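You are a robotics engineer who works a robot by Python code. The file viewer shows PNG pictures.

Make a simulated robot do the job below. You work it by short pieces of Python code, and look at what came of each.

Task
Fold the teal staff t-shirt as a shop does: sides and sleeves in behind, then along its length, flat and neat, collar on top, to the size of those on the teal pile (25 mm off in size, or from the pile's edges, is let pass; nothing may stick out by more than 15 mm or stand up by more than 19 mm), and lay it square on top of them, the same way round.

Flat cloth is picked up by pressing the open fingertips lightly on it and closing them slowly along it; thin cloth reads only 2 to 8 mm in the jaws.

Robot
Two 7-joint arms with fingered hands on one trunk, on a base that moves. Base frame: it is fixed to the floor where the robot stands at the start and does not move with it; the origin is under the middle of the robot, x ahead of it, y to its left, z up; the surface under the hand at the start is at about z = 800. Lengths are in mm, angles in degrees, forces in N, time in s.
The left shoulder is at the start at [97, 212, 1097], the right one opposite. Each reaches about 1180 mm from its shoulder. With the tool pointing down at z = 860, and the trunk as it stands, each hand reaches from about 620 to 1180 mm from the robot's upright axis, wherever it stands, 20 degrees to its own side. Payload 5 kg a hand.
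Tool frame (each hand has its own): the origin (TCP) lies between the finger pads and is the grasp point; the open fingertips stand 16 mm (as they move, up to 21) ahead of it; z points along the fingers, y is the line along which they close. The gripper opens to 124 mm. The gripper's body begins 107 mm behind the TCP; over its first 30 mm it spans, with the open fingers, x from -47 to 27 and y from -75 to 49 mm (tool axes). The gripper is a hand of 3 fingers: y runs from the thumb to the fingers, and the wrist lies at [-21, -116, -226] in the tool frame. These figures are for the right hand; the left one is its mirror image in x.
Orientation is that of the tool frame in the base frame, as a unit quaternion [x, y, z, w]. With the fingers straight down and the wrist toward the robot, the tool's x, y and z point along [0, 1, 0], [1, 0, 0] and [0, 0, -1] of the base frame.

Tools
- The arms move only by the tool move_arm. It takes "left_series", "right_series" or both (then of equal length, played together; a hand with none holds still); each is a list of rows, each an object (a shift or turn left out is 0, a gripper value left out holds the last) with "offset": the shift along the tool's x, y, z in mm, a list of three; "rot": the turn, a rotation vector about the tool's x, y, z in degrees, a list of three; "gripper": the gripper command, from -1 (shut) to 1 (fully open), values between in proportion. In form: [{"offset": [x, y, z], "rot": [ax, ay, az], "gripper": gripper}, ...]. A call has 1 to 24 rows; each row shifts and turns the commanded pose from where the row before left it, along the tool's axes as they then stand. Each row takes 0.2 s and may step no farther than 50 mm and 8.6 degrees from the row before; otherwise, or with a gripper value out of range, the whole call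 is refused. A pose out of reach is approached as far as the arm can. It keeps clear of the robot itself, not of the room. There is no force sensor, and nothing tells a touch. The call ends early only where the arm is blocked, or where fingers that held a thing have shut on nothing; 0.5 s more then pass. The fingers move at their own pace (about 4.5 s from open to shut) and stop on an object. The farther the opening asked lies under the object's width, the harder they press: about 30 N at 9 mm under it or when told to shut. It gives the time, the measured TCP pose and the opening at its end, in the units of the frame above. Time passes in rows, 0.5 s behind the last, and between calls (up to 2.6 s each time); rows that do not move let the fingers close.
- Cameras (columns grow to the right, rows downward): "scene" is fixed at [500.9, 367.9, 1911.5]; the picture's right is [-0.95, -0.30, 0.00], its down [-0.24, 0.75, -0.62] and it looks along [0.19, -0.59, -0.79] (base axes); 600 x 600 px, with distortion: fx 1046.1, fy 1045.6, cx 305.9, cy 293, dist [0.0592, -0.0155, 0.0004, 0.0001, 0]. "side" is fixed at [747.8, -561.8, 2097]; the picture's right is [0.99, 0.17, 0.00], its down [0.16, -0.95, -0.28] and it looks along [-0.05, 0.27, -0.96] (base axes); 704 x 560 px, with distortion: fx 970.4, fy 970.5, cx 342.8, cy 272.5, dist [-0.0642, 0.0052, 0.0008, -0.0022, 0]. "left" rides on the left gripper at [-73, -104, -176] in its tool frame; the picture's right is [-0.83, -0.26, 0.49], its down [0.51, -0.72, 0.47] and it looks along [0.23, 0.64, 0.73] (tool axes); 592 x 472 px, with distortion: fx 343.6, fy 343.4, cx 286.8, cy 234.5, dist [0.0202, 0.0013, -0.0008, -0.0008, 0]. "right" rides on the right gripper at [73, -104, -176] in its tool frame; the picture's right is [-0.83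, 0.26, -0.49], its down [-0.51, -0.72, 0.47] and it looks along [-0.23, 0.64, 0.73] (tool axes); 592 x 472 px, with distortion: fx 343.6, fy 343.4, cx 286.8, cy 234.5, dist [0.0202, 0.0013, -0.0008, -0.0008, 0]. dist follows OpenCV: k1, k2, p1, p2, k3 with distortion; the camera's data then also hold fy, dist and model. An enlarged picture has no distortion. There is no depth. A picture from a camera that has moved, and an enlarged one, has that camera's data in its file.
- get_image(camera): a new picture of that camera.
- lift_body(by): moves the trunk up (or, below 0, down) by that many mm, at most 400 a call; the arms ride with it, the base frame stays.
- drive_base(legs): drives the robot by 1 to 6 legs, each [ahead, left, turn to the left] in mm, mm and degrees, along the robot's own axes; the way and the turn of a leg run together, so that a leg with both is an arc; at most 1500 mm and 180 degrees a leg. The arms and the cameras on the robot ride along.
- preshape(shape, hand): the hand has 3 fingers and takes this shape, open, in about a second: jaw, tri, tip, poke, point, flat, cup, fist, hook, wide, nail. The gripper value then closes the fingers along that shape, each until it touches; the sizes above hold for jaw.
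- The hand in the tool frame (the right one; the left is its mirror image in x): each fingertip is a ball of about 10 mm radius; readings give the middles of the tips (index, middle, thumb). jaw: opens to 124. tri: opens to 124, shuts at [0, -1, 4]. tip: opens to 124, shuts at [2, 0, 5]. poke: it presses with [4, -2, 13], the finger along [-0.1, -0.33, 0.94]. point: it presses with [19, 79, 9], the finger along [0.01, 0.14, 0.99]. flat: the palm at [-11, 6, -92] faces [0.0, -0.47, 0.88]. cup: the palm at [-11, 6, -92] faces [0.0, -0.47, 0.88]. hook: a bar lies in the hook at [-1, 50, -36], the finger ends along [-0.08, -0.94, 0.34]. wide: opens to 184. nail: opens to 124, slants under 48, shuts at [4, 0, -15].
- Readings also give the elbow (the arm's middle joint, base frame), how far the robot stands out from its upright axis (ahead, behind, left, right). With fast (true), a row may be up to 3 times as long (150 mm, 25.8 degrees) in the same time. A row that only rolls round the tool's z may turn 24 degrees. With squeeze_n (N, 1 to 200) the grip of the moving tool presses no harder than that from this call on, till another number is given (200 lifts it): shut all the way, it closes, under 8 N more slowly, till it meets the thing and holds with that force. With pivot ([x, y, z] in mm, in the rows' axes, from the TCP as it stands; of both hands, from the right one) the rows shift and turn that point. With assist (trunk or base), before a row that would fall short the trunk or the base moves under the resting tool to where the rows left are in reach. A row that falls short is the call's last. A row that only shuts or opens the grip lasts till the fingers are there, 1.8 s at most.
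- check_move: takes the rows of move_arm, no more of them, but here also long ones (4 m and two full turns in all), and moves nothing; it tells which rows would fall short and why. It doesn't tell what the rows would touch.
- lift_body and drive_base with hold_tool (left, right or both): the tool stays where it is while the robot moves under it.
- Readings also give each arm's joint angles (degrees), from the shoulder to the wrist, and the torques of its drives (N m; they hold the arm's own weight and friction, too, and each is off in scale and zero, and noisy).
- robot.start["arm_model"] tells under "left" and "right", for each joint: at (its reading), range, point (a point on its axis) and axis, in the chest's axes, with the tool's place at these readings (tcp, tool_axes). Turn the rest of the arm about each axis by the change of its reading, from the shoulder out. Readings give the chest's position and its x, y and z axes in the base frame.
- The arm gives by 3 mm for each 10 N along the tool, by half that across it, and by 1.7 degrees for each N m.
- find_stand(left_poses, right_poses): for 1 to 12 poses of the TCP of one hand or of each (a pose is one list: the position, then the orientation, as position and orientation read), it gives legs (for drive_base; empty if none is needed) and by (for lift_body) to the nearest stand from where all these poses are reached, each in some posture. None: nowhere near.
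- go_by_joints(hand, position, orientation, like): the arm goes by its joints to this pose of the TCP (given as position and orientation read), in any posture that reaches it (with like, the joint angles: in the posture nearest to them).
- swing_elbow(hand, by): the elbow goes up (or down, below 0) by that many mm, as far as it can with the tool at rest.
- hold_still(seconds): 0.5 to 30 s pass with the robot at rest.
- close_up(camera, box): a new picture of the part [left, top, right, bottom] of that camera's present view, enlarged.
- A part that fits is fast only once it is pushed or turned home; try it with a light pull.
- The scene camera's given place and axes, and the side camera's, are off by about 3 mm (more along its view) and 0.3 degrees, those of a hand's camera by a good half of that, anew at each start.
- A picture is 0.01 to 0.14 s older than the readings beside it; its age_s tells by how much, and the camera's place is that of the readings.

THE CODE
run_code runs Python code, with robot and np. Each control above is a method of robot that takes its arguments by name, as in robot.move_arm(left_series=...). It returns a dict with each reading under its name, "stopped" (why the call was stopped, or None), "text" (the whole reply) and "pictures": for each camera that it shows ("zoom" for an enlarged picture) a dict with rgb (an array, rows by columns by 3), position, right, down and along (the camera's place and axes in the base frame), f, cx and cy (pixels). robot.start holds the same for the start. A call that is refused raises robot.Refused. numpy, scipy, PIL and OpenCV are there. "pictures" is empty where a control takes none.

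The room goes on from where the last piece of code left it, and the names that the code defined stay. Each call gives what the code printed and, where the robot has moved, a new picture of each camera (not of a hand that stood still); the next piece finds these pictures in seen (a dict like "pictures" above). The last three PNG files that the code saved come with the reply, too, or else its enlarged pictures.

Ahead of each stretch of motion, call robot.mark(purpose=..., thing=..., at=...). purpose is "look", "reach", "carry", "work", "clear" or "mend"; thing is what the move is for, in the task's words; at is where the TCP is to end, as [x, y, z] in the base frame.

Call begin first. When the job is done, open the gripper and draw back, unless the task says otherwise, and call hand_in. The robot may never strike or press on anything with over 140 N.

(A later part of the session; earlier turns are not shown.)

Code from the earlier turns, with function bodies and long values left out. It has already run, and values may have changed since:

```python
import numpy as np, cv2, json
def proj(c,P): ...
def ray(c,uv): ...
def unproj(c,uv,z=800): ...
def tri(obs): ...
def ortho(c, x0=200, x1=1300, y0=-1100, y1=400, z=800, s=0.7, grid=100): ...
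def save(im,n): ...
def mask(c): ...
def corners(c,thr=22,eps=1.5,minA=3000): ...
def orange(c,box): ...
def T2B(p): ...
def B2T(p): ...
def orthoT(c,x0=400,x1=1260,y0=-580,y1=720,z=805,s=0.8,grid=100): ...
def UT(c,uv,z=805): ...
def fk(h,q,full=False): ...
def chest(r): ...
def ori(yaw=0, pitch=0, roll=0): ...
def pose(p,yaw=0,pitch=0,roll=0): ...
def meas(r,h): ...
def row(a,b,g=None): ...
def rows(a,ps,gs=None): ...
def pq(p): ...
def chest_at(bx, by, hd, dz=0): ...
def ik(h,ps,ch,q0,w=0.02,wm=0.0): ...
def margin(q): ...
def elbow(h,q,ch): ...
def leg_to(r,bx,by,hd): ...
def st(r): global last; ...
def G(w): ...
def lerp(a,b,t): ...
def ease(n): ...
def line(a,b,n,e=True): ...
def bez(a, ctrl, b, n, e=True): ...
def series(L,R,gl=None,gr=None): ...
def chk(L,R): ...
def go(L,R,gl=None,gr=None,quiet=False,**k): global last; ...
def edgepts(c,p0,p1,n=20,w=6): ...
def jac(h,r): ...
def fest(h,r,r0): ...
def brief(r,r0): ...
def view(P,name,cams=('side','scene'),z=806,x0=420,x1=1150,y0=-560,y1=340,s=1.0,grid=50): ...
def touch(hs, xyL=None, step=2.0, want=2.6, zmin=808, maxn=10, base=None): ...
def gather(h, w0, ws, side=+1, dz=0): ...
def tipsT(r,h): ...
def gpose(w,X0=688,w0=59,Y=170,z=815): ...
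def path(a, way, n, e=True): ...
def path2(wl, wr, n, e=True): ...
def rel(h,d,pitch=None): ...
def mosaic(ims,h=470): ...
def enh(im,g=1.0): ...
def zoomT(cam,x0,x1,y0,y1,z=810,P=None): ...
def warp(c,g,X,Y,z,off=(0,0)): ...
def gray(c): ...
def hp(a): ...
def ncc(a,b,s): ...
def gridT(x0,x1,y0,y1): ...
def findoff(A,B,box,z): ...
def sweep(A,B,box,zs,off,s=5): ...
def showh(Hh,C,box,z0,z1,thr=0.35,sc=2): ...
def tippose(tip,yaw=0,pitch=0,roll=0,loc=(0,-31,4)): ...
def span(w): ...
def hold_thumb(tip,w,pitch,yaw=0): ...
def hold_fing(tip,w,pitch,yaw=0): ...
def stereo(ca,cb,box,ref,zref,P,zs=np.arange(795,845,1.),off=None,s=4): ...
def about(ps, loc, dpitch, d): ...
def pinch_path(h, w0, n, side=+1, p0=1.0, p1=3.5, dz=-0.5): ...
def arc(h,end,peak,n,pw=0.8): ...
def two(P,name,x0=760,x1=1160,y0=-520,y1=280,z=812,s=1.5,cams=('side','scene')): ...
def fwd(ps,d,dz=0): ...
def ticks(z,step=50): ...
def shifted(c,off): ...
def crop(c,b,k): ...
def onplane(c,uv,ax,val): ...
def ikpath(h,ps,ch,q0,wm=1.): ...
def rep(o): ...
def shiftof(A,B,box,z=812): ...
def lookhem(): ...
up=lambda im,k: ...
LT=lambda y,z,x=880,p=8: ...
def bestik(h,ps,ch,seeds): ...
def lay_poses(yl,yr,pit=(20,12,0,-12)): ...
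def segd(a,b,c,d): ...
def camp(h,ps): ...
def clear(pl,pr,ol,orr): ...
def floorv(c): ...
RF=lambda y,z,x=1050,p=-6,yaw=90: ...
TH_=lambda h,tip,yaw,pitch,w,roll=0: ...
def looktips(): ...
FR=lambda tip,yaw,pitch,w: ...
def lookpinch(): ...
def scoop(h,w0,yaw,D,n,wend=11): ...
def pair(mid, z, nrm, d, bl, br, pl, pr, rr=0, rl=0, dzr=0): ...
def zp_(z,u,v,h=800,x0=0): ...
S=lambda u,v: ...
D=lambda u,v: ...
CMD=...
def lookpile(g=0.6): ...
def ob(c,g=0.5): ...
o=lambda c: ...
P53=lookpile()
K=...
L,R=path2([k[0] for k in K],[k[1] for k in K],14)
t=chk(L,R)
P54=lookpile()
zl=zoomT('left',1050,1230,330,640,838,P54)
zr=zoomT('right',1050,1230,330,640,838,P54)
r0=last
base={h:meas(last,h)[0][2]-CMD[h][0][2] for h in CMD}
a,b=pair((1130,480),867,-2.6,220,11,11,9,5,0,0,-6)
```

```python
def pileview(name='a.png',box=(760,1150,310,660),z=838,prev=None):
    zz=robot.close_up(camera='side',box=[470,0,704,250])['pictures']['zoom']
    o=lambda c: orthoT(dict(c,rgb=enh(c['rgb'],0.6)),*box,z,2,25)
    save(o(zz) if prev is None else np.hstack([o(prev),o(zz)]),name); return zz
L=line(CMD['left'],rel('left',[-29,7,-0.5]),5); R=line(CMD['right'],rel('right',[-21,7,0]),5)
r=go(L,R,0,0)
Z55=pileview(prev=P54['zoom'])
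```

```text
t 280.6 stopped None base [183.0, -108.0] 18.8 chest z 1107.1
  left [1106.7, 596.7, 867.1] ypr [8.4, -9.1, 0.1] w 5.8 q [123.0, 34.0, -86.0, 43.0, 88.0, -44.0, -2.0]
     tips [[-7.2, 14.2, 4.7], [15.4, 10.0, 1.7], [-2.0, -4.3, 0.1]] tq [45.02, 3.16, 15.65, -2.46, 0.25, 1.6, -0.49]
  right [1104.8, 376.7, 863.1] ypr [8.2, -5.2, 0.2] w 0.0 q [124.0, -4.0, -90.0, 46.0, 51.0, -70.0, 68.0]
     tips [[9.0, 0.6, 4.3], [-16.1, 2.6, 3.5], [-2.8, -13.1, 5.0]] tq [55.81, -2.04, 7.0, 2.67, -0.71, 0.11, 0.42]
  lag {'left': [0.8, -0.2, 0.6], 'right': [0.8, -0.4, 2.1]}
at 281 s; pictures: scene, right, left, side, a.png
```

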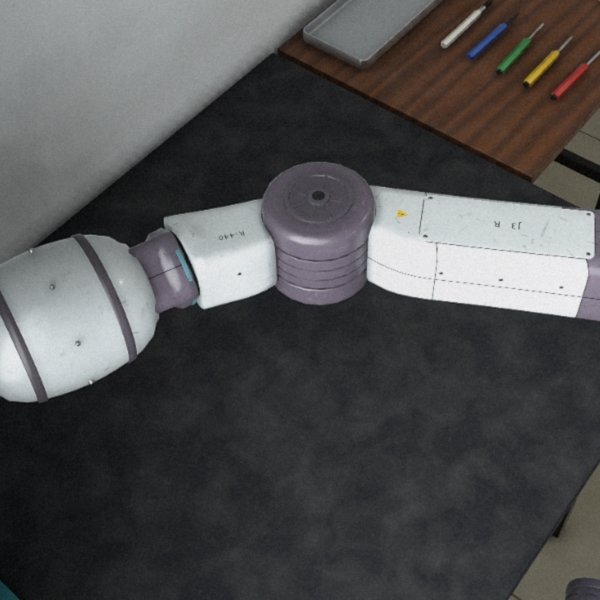

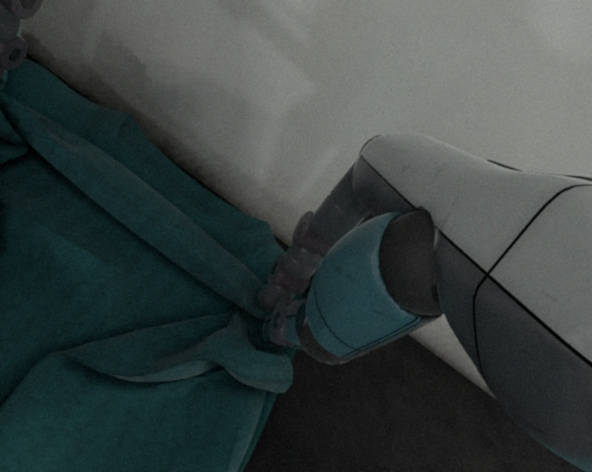

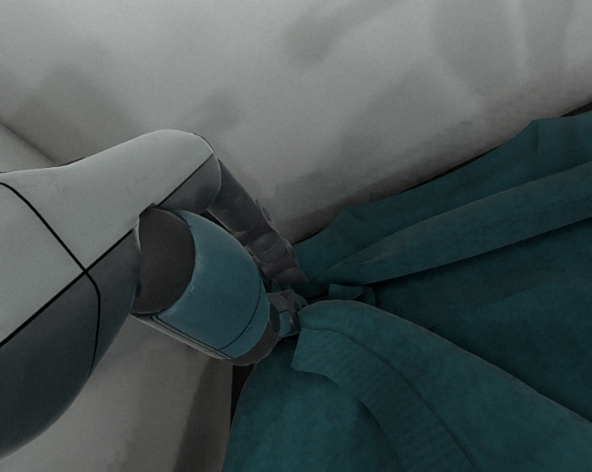

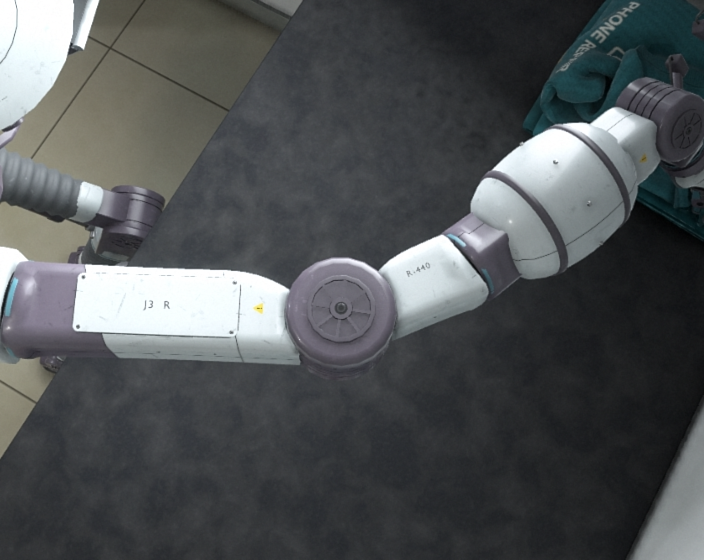

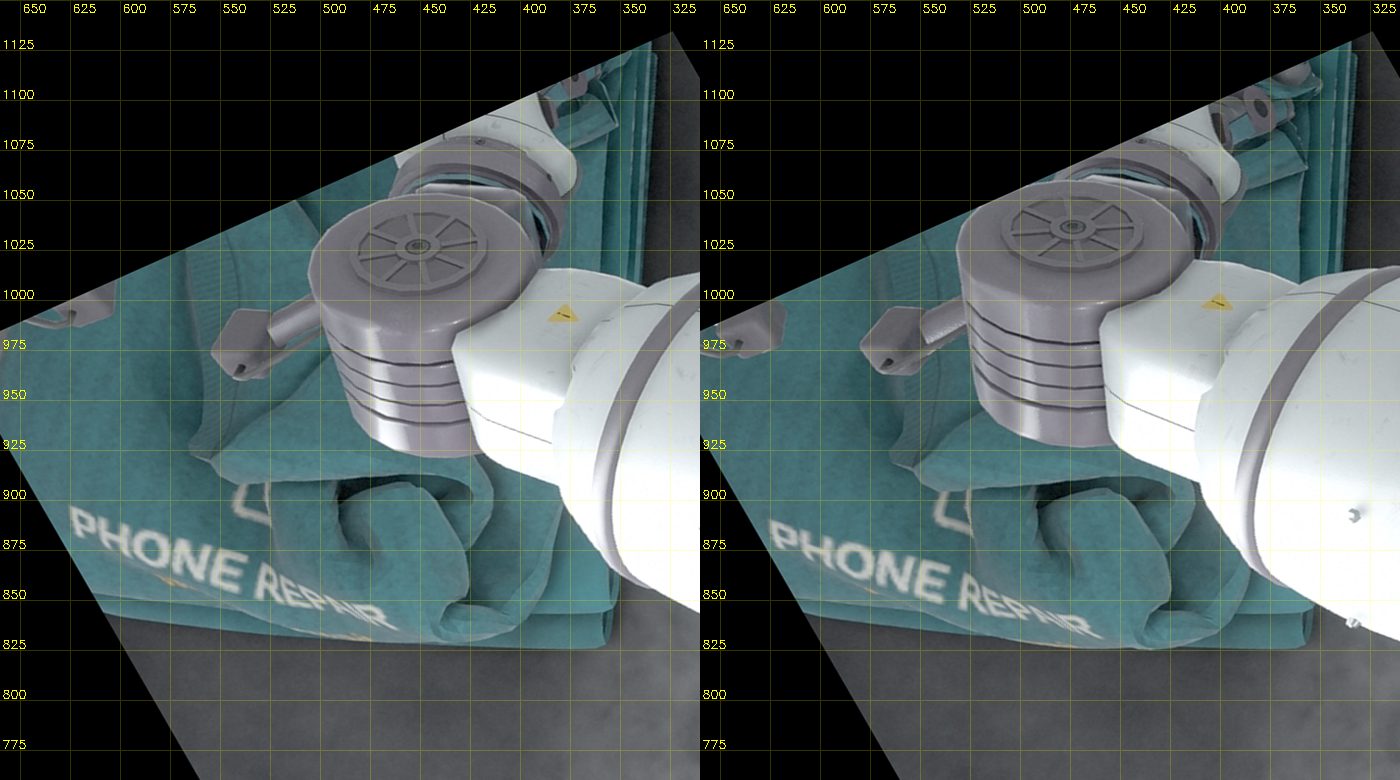

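```python
c=P54['left']; print('wall line',UT(c,proj(c,T2B([[1189,480,838]])),800))
c=P54['right']; print('wall line',UT(c,proj(c,T2B([[1173,480,838]])),800))
a,b=pair((1131,478),872,-2.6,222,11,11,14,10,0,0,-5)
L=bez(CMD['left'],[[1118,594,878]],a,5); R=bez(CMD['right'],[[1114,373,872]],b,5)
wl=[0]*5; 
for i,(w,adv,dz) in enumerate([(10,1,0),(15,4,0),(20,8,0),(25,13,1),(29,18,3),(29,22,8),(29,24,18),(29,22,32),(29,16,48),(29,8,62)]):
    L.append(fwd(a,adv+(w-6)/4,dz)); R.append(fwd(b,adv+(w-6)/4,dz)); wl.append(w)
t=chk(L,R)
```

```text
wall line [1228.1  476.5]
wall line [1213.3  493.2]
every row is in reach
left fingertips at the last pose, as now bent (base frame): [[1296.0, 147.0, 932.0], [1296.0, 171.0, 934.0], [1279.0, 156.0, 932.0]]
right fingertips at the last pose, as now bent (base frame): [[1201.0, -39.0, 925.0], [1198.0, -64.0, 926.0], [1185.0, -47.0, 922.0]]
at 281 s; pictures: scene, side
```

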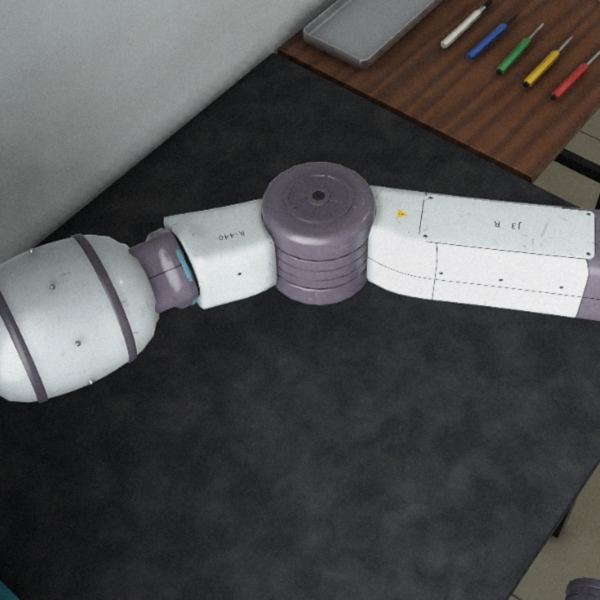

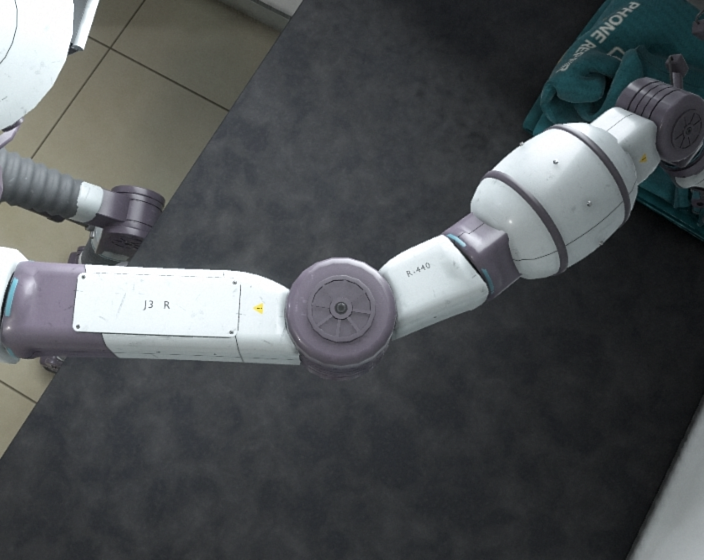

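```python
R=[(p+T2B([-5,0,0])*min(1,(i+1)/5),Rm) for i,(p,Rm) in enumerate(R)]
robot.mark(purpose='clear',thing='teal staff t-shirt: let go of the hem on the pile',at=L[-1][0].tolist())
r=go(L,R,wl,wl)
P56=lookpile()
```

```text
t 285.3 stopped None base [183.0, -108.0] 18.8 chest z 1105.4
  left [1149.1, 591.0, 935.0] ypr [8.4, -14.1, 0.1] w 29.7 q [126.0, 29.0, -83.0, 35.0, 90.0, -43.0, -7.0]
     tips [[-8.5, 24.8, 5.1], [16.1, 23.6, 4.3], [-0.1, -26.1, 4.1]] tq [47.99, 0.3, 14.46, -1.97, 0.94, 2.17, -0.45]
  right [1134.6, 368.6, 929.3] ypr [8.4, -10.1, 0.1] w 28.1 q [129.0, -3.0, -91.0, 45.0, 51.0, -68.0, 66.0]
     tips [[7.8, 23.8, 4.8], [-16.4, 24.3, 5.2], [-0.3, -25.7, 4.2]] tq [60.61, 0.14, 7.85, 0.42, -1.61, 0.62, 0.24]
  lag {'left': [-0.5, 0.1, 1.0], 'right': [0.0, -0.5, 0.3]}
at 285 s; pictures: scene, right, left, side, a.png, b.png
```

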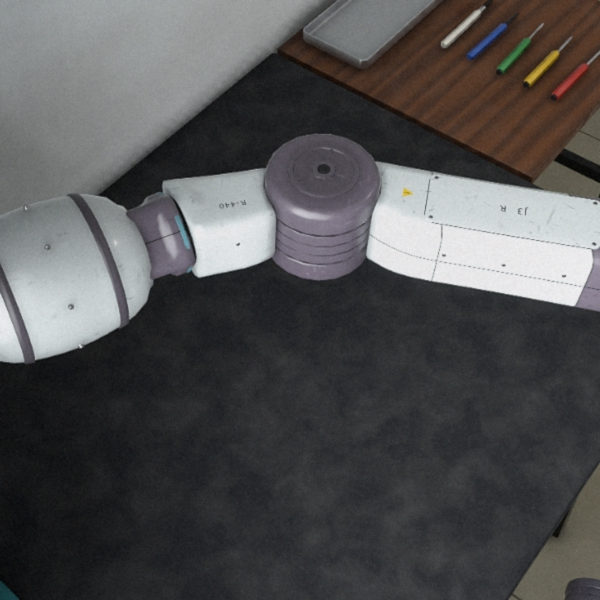

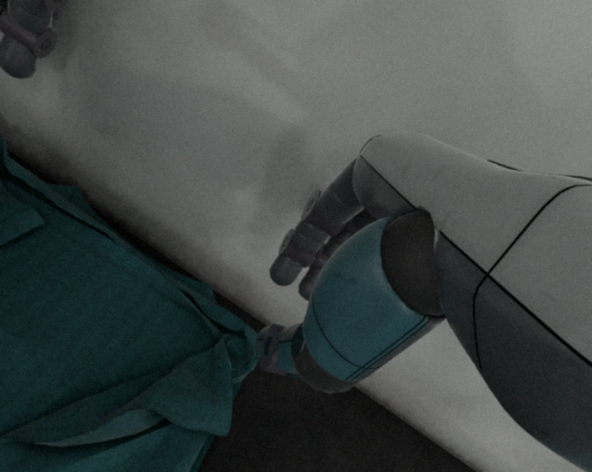

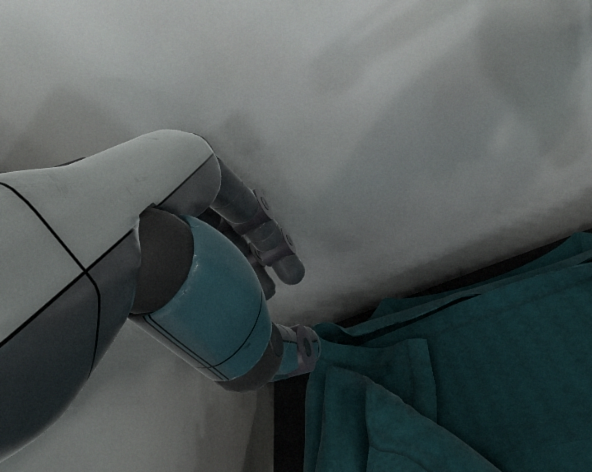

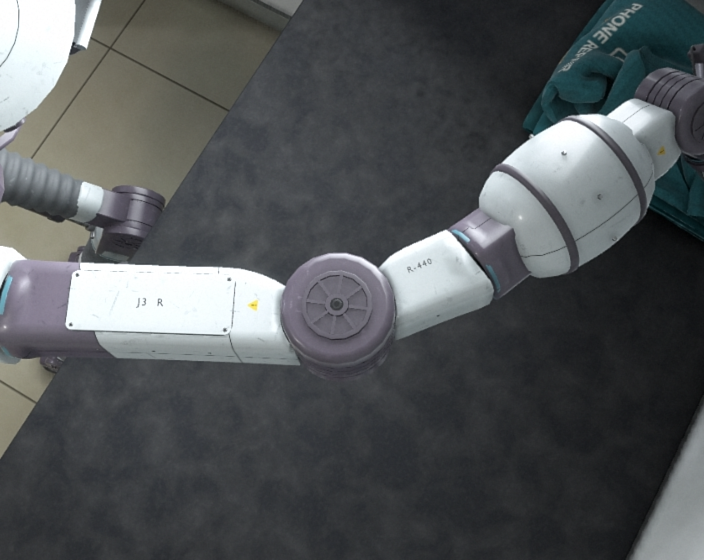

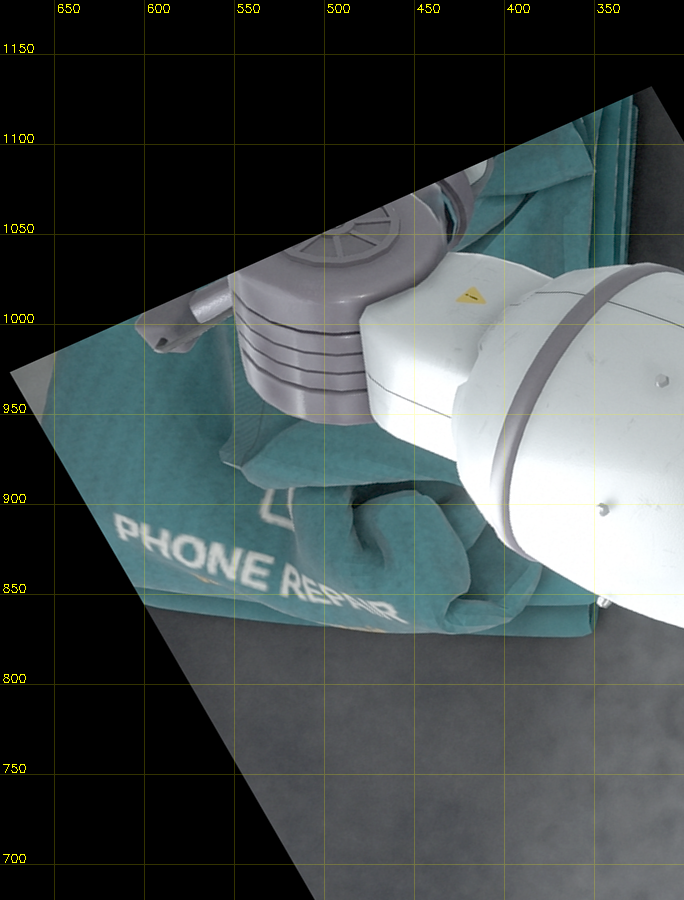

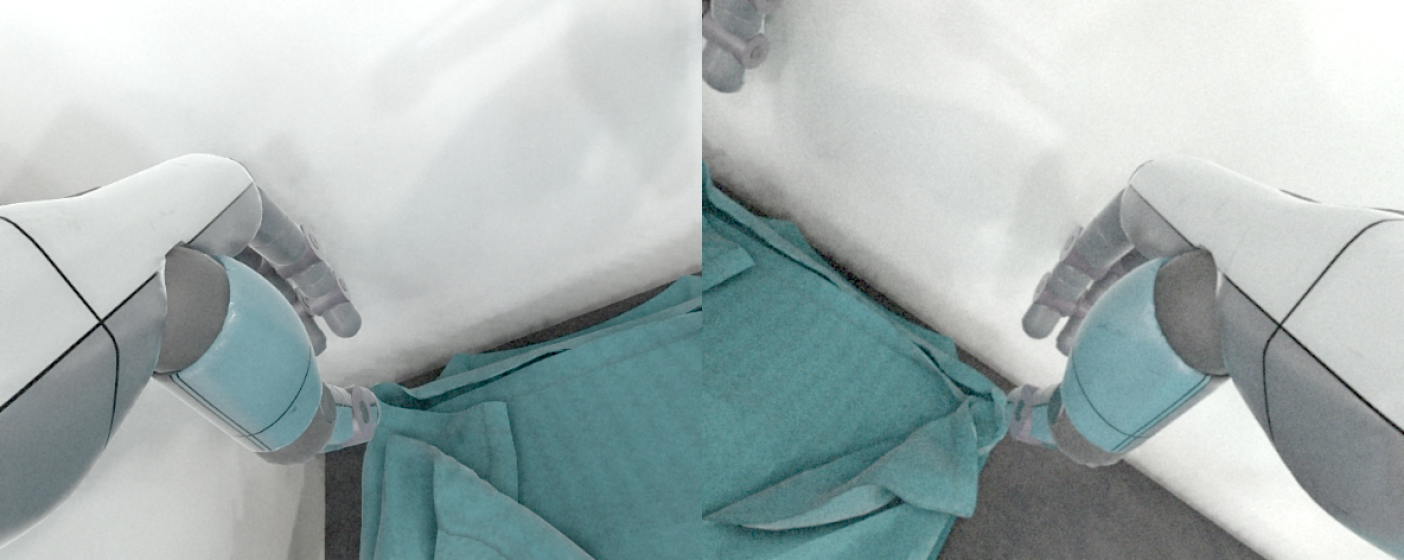

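```python
L=bez(CMD['left'],[[1120,588,1000]],pose([915,580,1000],10,0),11)
R=bez(CMD['right'],[[1100,360,995]],pose([830,300,990],15,-4),11)
t=chk(L,R)
if 'every row' in t:
    robot.mark(purpose='mend',thing='teal staff t-shirt: its loose right shoulder',at=R[-1][0].tolist())
    r=go(L,R,40,40)
    print(np.round(B2T(r['left_elbow'])),np.round(B2T(r['right_elbow'])))
P57=lookpile()
```

```text
every row is in reach
left fingertips at the last pose, as now bent (base frame): [[1081.0, 215.0, 995.0], [1085.0, 240.0, 995.0], [1033.0, 233.0, 996.0]]
right fingertips at the last pose, as now bent (base frame): [[907.0, 0.0, 983.0], [905.0, -24.0, 983.0], [858.0, -3.0, 988.0]]
t 288.1 stopped None base [183.0, -108.0] 18.8 chest z 1106.7
  left [915.6, 579.8, 1000.2] ypr [9.9, -0.1, -0.1] w 39.3 q [137.0, 57.0, -91.0, 79.0, 85.0, -63.0, 16.0]
     tips [[-8.7, 30.0, 5.4], [15.6, 29.2, 4.6], [0.5, -31.2, 4.3]] tq [36.02, -4.59, 20.85, -4.81, 0.26, 1.82, -0.45]
  right [830.6, 299.3, 990.3] ypr [14.8, 3.9, -0.0] w 39.1 q [133.0, 11.0, -83.0, 96.0, 65.0, -96.0, 86.0]
     tips [[7.5, 29.4, 5.2], [-16.2, 29.5, 4.9], [-0.2, -31.2, 4.1]] tq [49.21, -0.38, 12.57, -2.11, -1.64, -0.05, 0.2]
  lag {'left': [0.6, -0.2, 0.2], 'right': [0.6, -0.7, 0.3]}
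[ 361.  576. 1152.] [ 813. -179. 1163.]
at 288 s; pictures: scene, right, left, side, a.png, b.png
```

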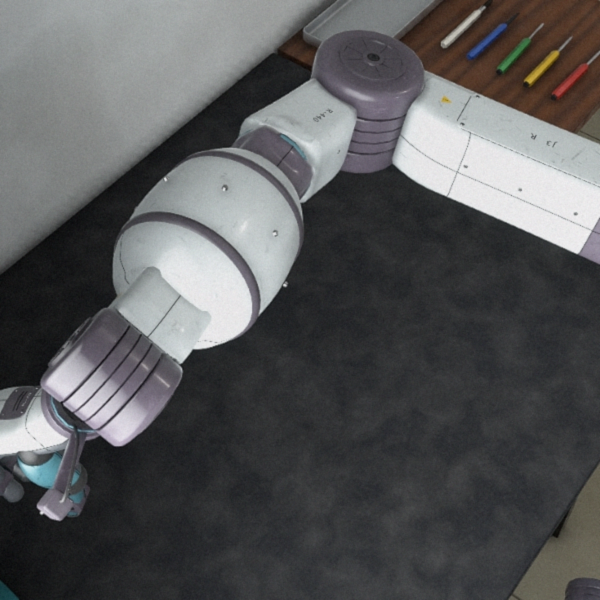

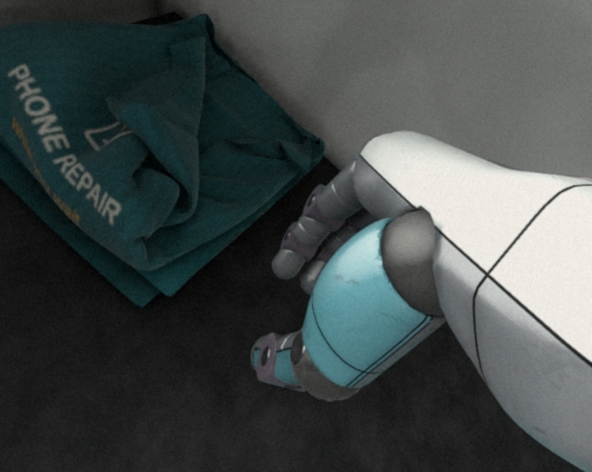

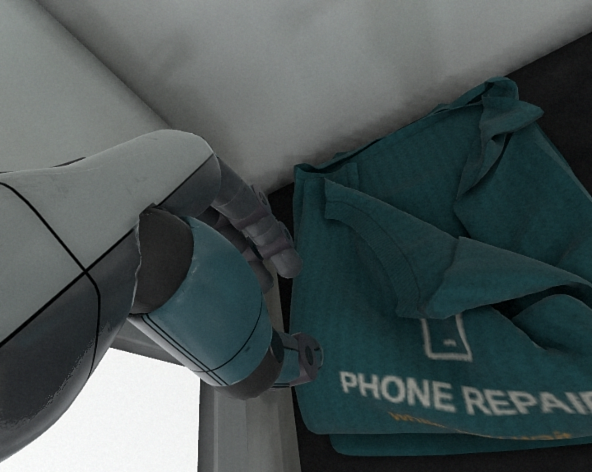

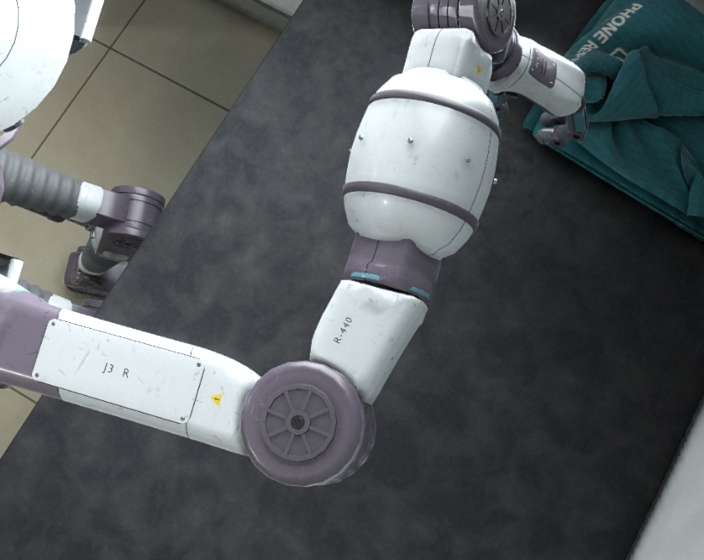

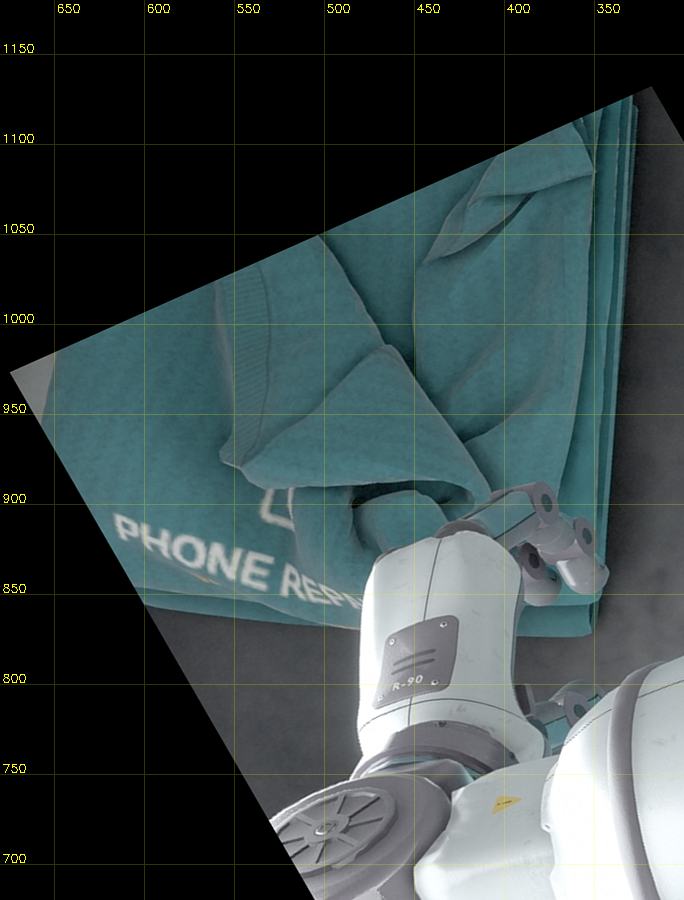

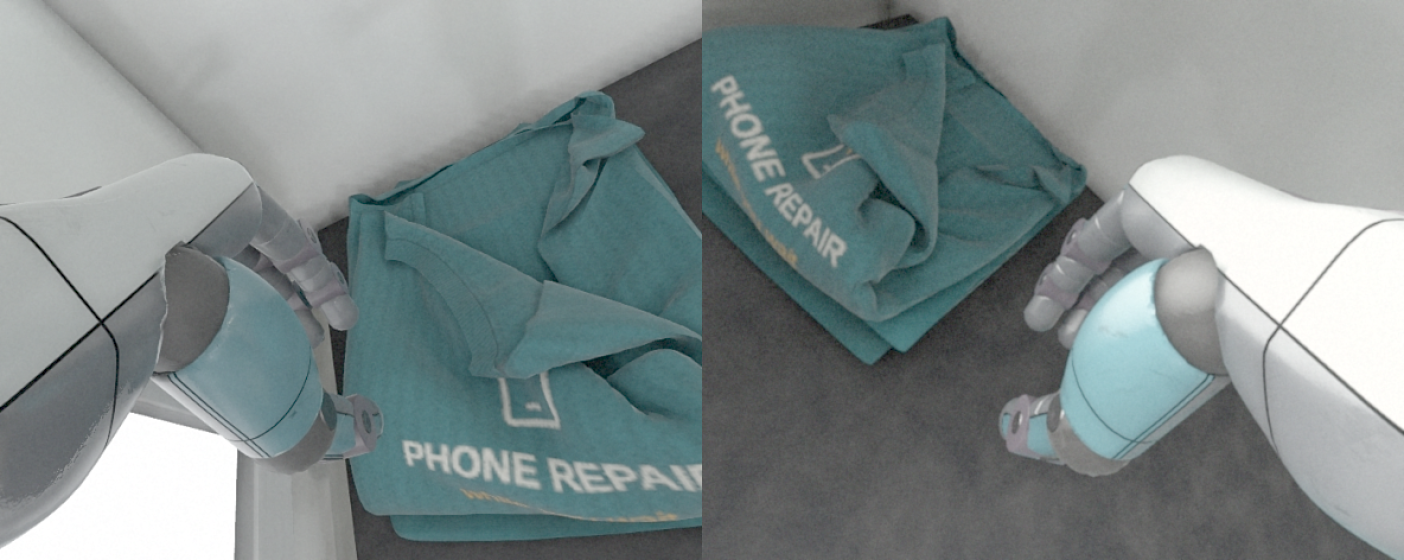

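```python
def avgzoom(cam,box,n=3):
    zs=[robot.close_up(camera=cam,box=box)['pictures']['zoom'] for _ in range(n)]
    return dict(zs[0],rgb=np.mean([z['rgb'].astype(float) for z in zs],0))
def pretty(im,g=0.8):
    f=im.astype(float); gr=f.mean(-1); m=(f[...,1]>f[...,0]*1.5); hi=np.percentile(gr[m],99) if m.sum()>100 else gr.max()
    return np.clip(200*(f/hi/1.2)**g,0,255).astype(np.uint8)
ZL=avgzoom('left',[270,60,592,472]); ZR=avgzoom('right',[0,0,340,320])
save(mosaic([pretty(ZL['rgb']),pretty(ZR['rgb'])],860),'a.png')
box=(810,1220,320,660)
save(np.hstack([orthoT(dict(Z,rgb=pretty(Z['rgb'])),*box,855,2.2,50) for Z in (ZL,ZR)]),'b.png')
print(np.round(B2T(np.array(ZL['position']))),np.round(B2T(np.array(ZR['position']))))
```

```text
[ 824.  490. 1177.] [ 723.  346. 1174.]
at 288 s; pictures: b.png
```

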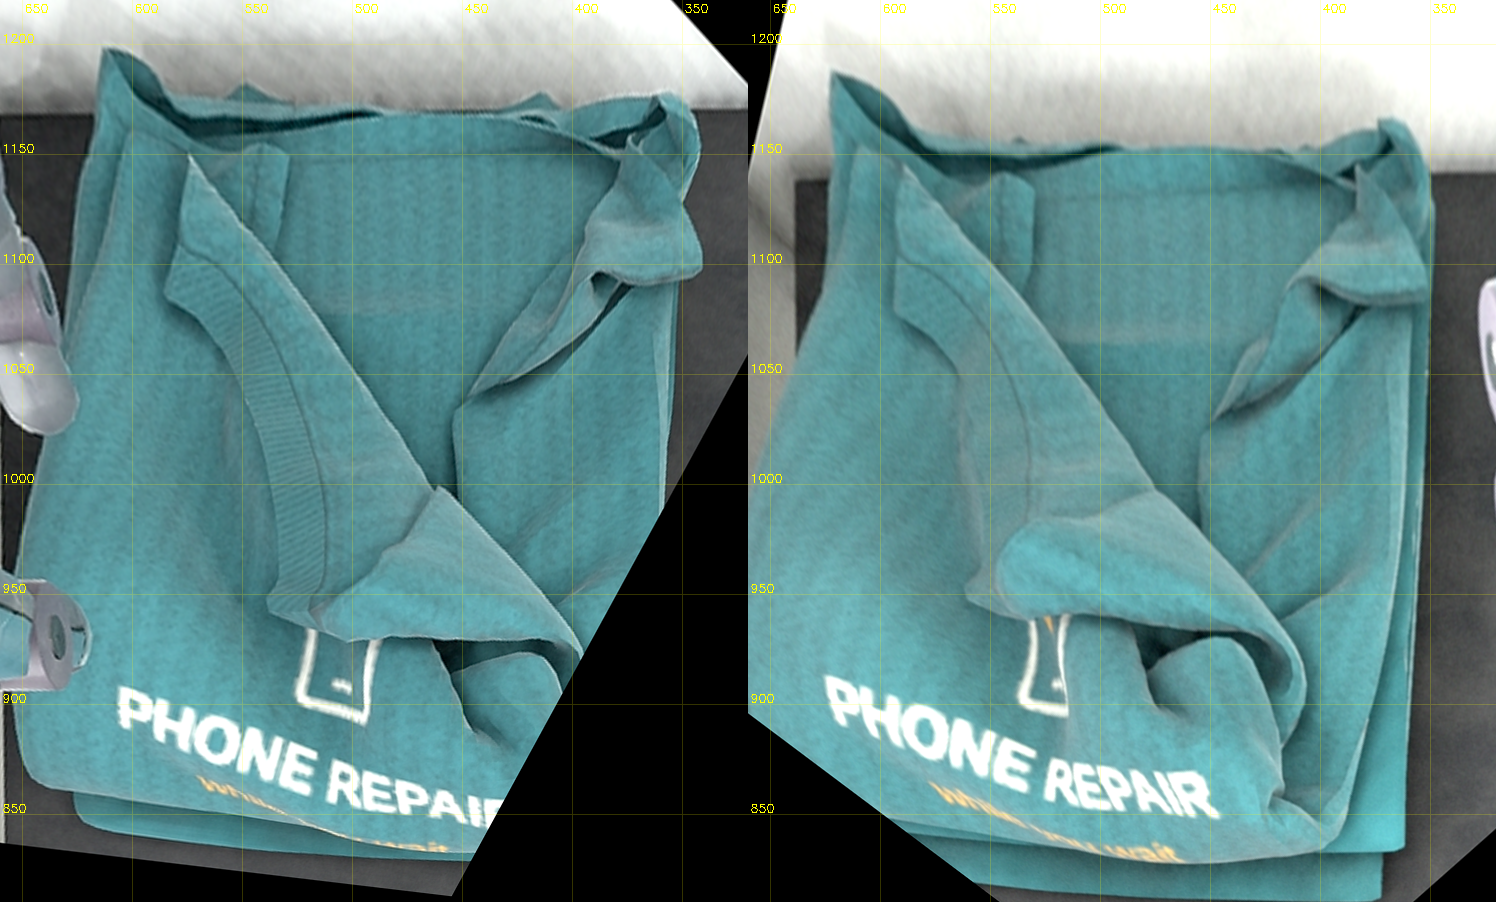

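```python
robot.mark(purpose='mend',thing='teal pile: push it back to its place',at=T2B([1120,580,830]).tolist())
r=robot.preshape(shape='point',hand='left'); r=robot.preshape(shape='point',hand='right'); st(r)
print(r['text'][:200])
P58={c:robot.get_image(camera=c)['pictures'][c] for c in ('scene','side','left','right')}
save(mosaic([enh(P58['left']['rgb'],0.6),enh(P58['right']['rgb'],0.6),enh(robot.close_up(camera='side',box=[470,0,660,190])['pictures']['zoom']['rgb'],0.7)],450),'a.png')
save(mosaic([pretty(ZL['rgb']),pretty(ZR['rgb'])],700),'b.png')
```

```text
t 291.3 stopped None base [183.0, -108.0] 18.8 chest z 1106.7
  left [914.8, 579.6, 1001.1] ypr [9.9, -0.2, 0.0] w 0.0 q [137.0, 57.0, -91.0, 79.0, 85.0, -63.0, 16.0]
     tips [[-19.4, 78.6, 0.3], [14.6, -8.8, -69.0], [-23.0, 37.7, -32.1]] tq [35.47, -4.78, 20.87, -4.46, 0.56, 1.96, -0.37]
  right [830.1, 299.4, 990.6] ypr [14.8, 3.7, -0.0] w 0.0 q [133.0, 11.0, -83.0, 96.0, 65.0, -96.0, 86.0]
     tips [[19.7, 81.0, -1.0], [-13.7, -8.4, -66.8], [26.2, 47.0, -26.0]] tq [49.99, 1.0, 11.02, -1.19, -1.55, 0.09, 0.41]
time: 291.3
left_position: [1058.7, 228.1, 1001.1]
left_orientation: [0.768, 0.641, 0.001, 0.001]
left_gripper_width: 0.0
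left_shape: point
left_fingertips: [[-19.4, 78.6, 0.3], [14.6, -8.8, -69.0], [
at 291 s; pictures: scene, right, left, side, a.png, b.png
```

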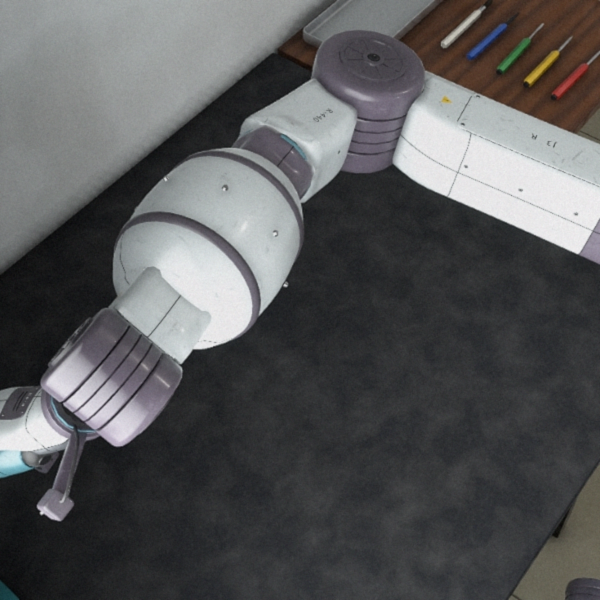

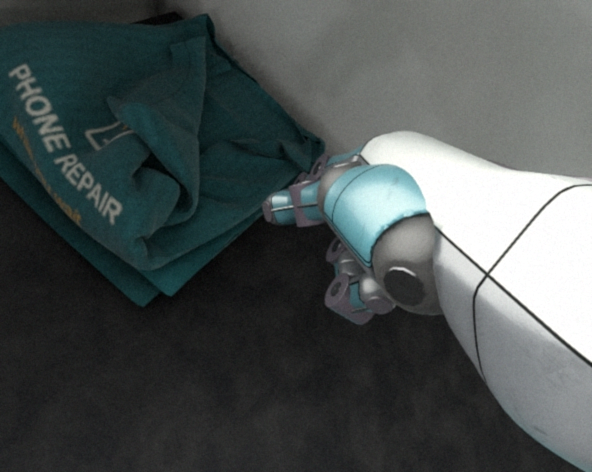

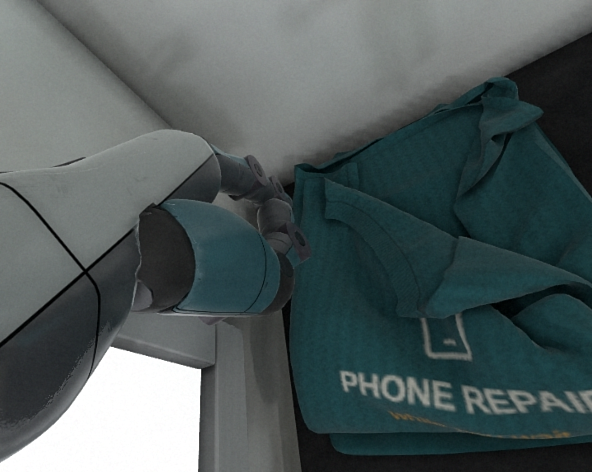

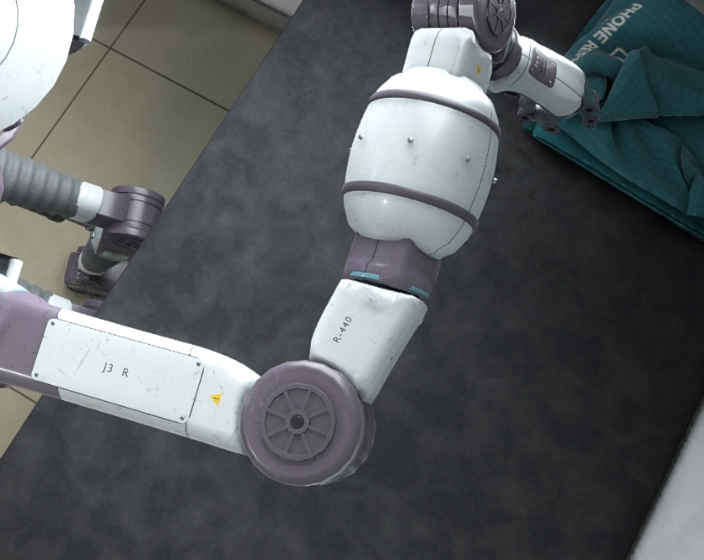

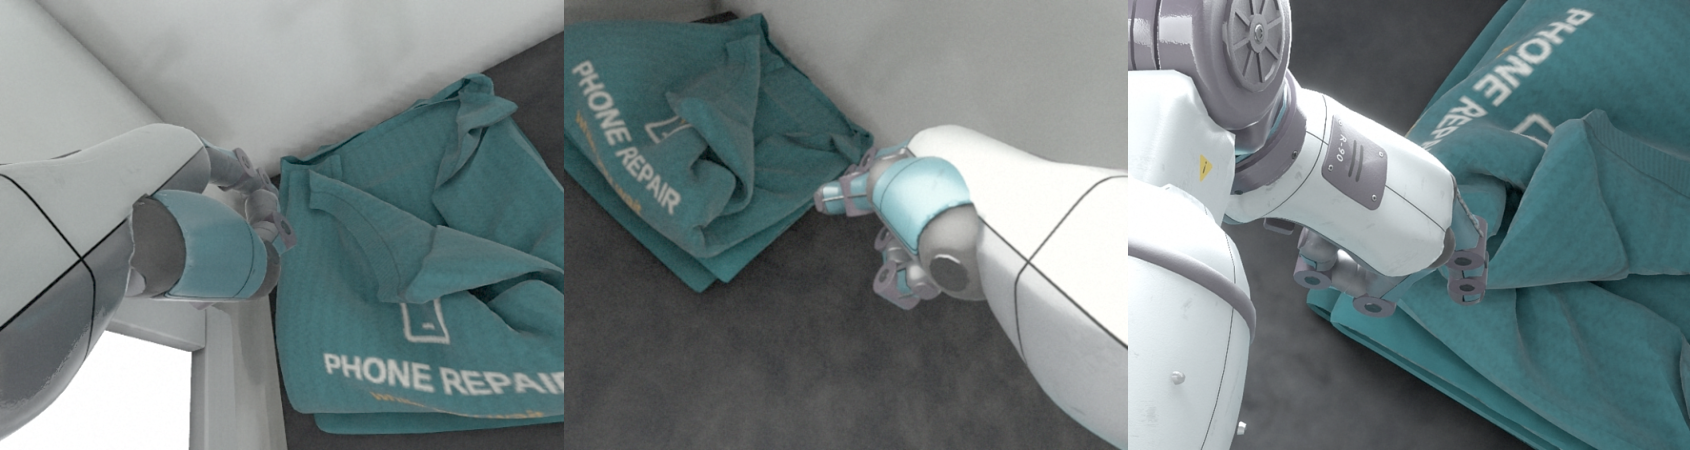

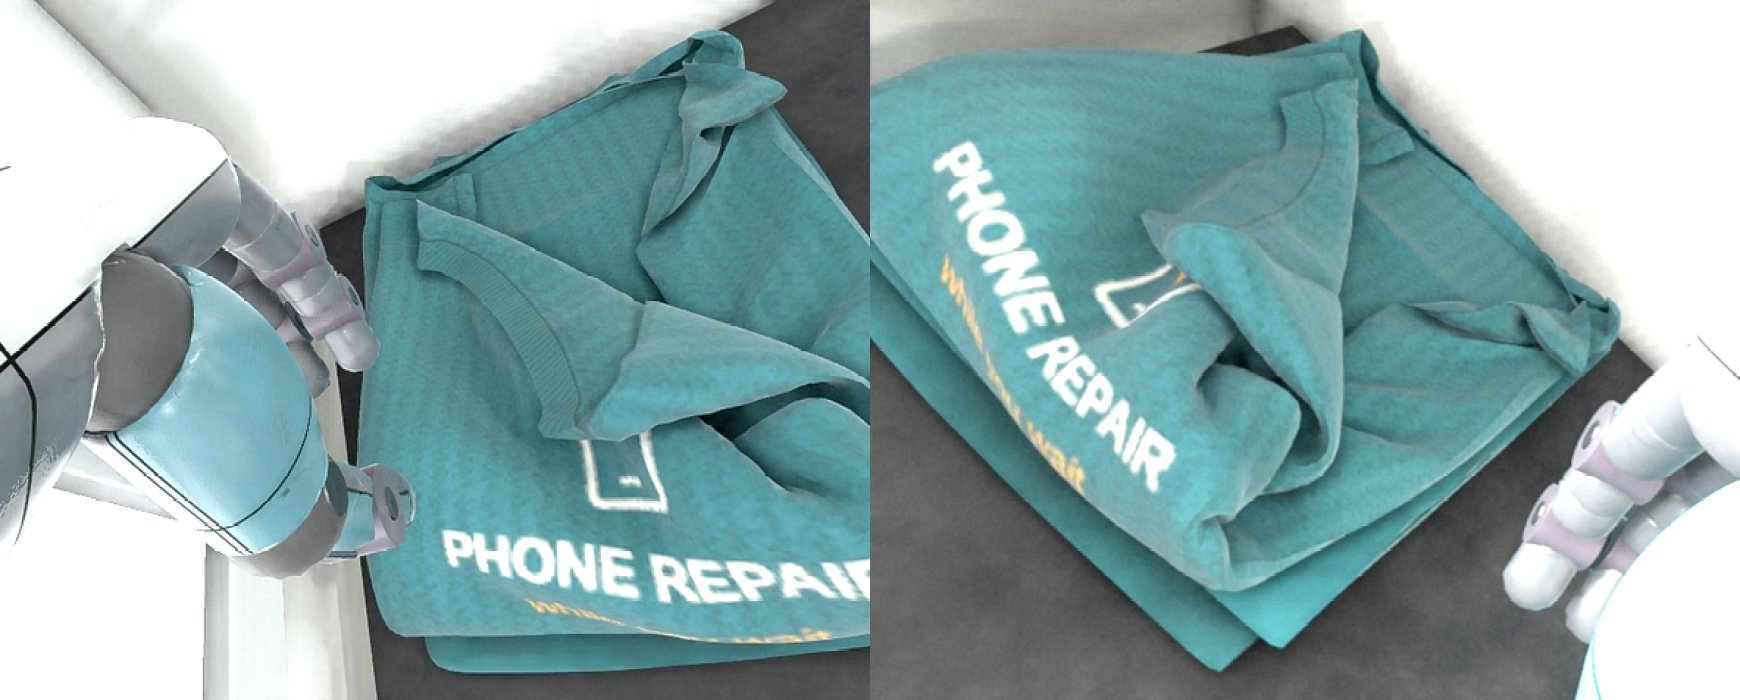

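```python
IL=lambda p,yaw=25,pitch=3: tippose(p,yaw,pitch,0,(-19.4,78.6,0.3))
IR=lambda p,yaw=25,pitch=0: tippose(p,yaw,pitch,0,(19.7,81,-1))
a,b=IL([1206,592,885]),IR([1193,368,882])
L=bez(CMD['left'],[[1090,578,985]],a,12); R=bez(CMD['right'],[[1080,312,975]],b,12)
t=chk(L,R)
if 'every row' in t:
    r=go(L,R)
    print(tipsT(last,'left'),tipsT(last,'right'),np.round(B2T(r['left_elbow'])))
P59={c:robot.get_image(camera=c)['pictures'][c] for c in ('side','left','right')}
save(mosaic([pretty(avgzoom('left',[200,130,460,340])['rgb']),pretty(avgzoom('right',[130,130,390,340])['rgb'])],560),'a.png')
```

```text
every row is in reach
left fingertips at the last pose, as now bent (base frame): [[1336.0, 139.0, 885.0], [1243.0, 164.0, 950.0], [1295.0, 132.0, 915.0]]
right fingertips at the last pose, as now bent (base frame): [[1247.0, -68.0, 882.0], [1160.0, -108.0, 948.0], [1213.0, -62.0, 906.0]]
t 294.2 stopped None base [183.0, -108.0] 18.8 chest z 1105.2
  left [1127.1, 575.9, 882.0] ypr [24.9, -3.0, -0.0] w 0.0 q [128.0, 27.0, -94.0, 37.0, 80.0, -51.0, 21.0]
     tips [[-19.4, 78.6, 0.3], [14.6, -8.8, -69.0], [-23.0, 37.7, -32.1]] tq [50.47, -0.76, 12.88, -4.3, 0.03, 2.19, -0.53]
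  right [1127.9, 315.7, 881.3] ypr [25.1, 0.4, -0.1] w 118.9 q [125.0, 6.0, -85.0, 51.0, 62.0, -65.0, 44.0]
     tips [[19.2, 76.9, 0.5], [-13.6, -8.7, -69.6], [23.4, 37.7, -32.4]] tq [62.64, -0.38, 8.54, 2.9, -1.08, 0.81, 0.37]
  lag {'left': [0.4, -0.5, 0.8], 'right': [-0.0, -0.2, 0.3]}
[[1206.4  591.4  885.8]
 [1109.7  584.   950.4]
 [1169.4  570.2  916. ]] [[1189.3  365.7  880.2]
 [1126.2  299.9  951. ]
 [1152.3  353.   913.4]] [ 571.  441. 1105.]
at 294 s; pictures: scene, right, left, side, a.png
```

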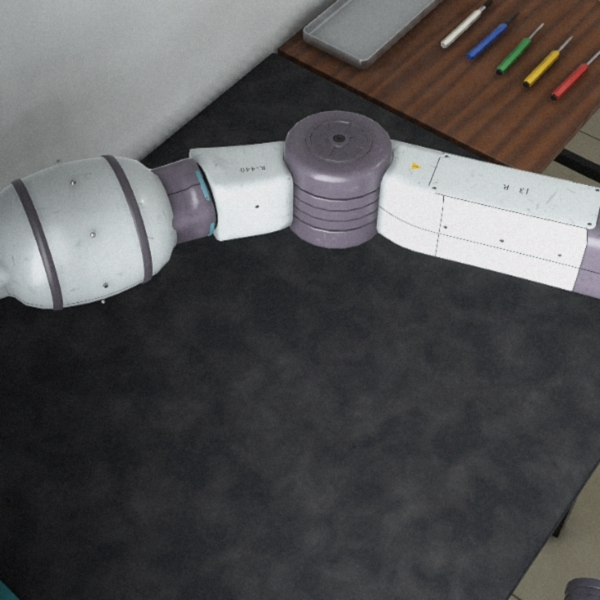

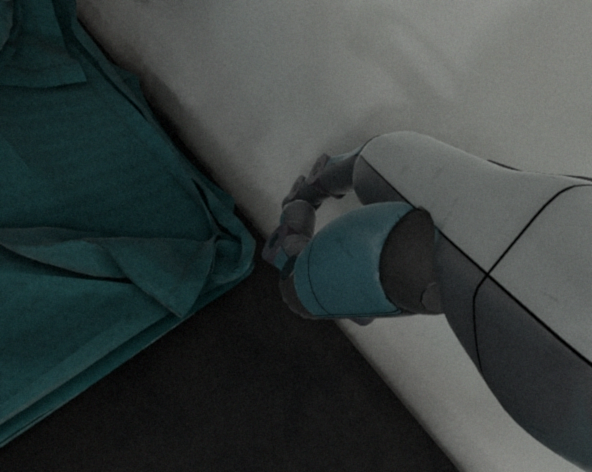

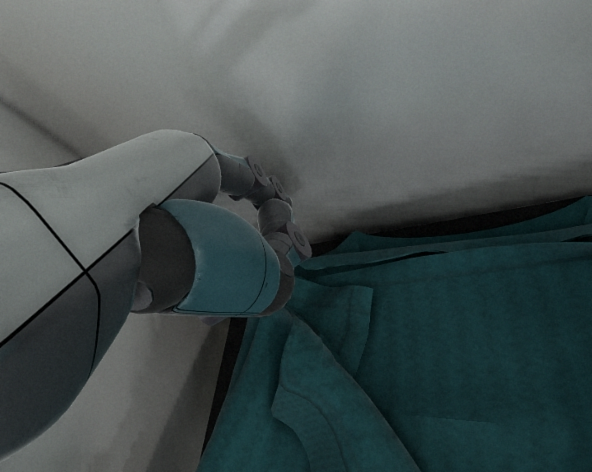

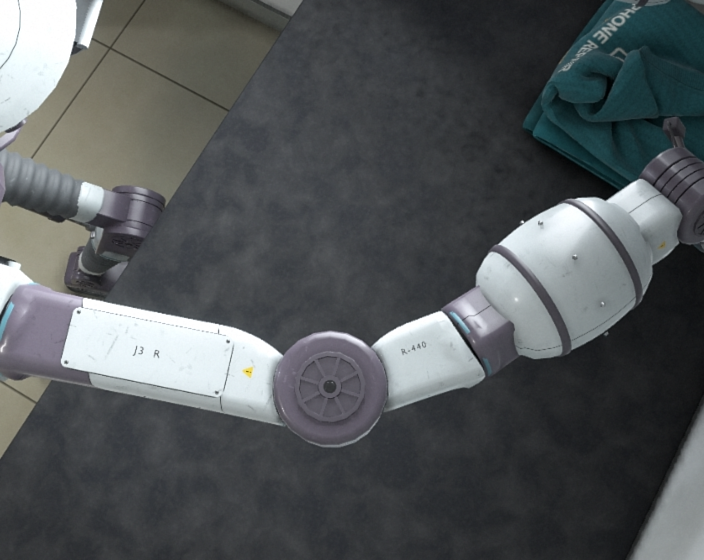

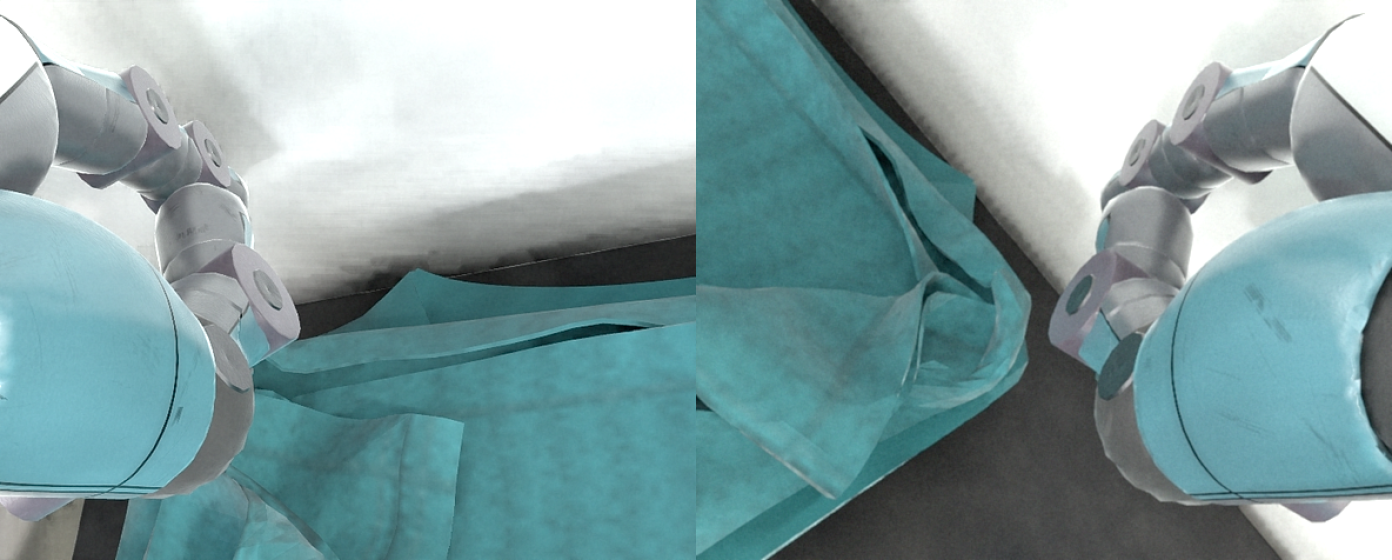

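```python
zl=avgzoom('left',[240,170,592,340]); zr=avgzoom('right',[100,100,320,340])
def mk(c,z,pts):
    im=orthoT(dict(c,rgb=pretty(c['rgb'])),1100,1260,320,640,z,2.2,20)
    for x,y in pts: cv2.circle(im,(int((640-y)*2.2),int((1260-x)*2.2)),22,(255,0,0),1)
    return im
save(np.vstack([np.hstack([mk(zl,z,[(1206,591)]),mk(zr,z,[(1189,366)])]) for z in (842,802)]),'a.png')
```

```text
at 294 s; pictures: a.png
```

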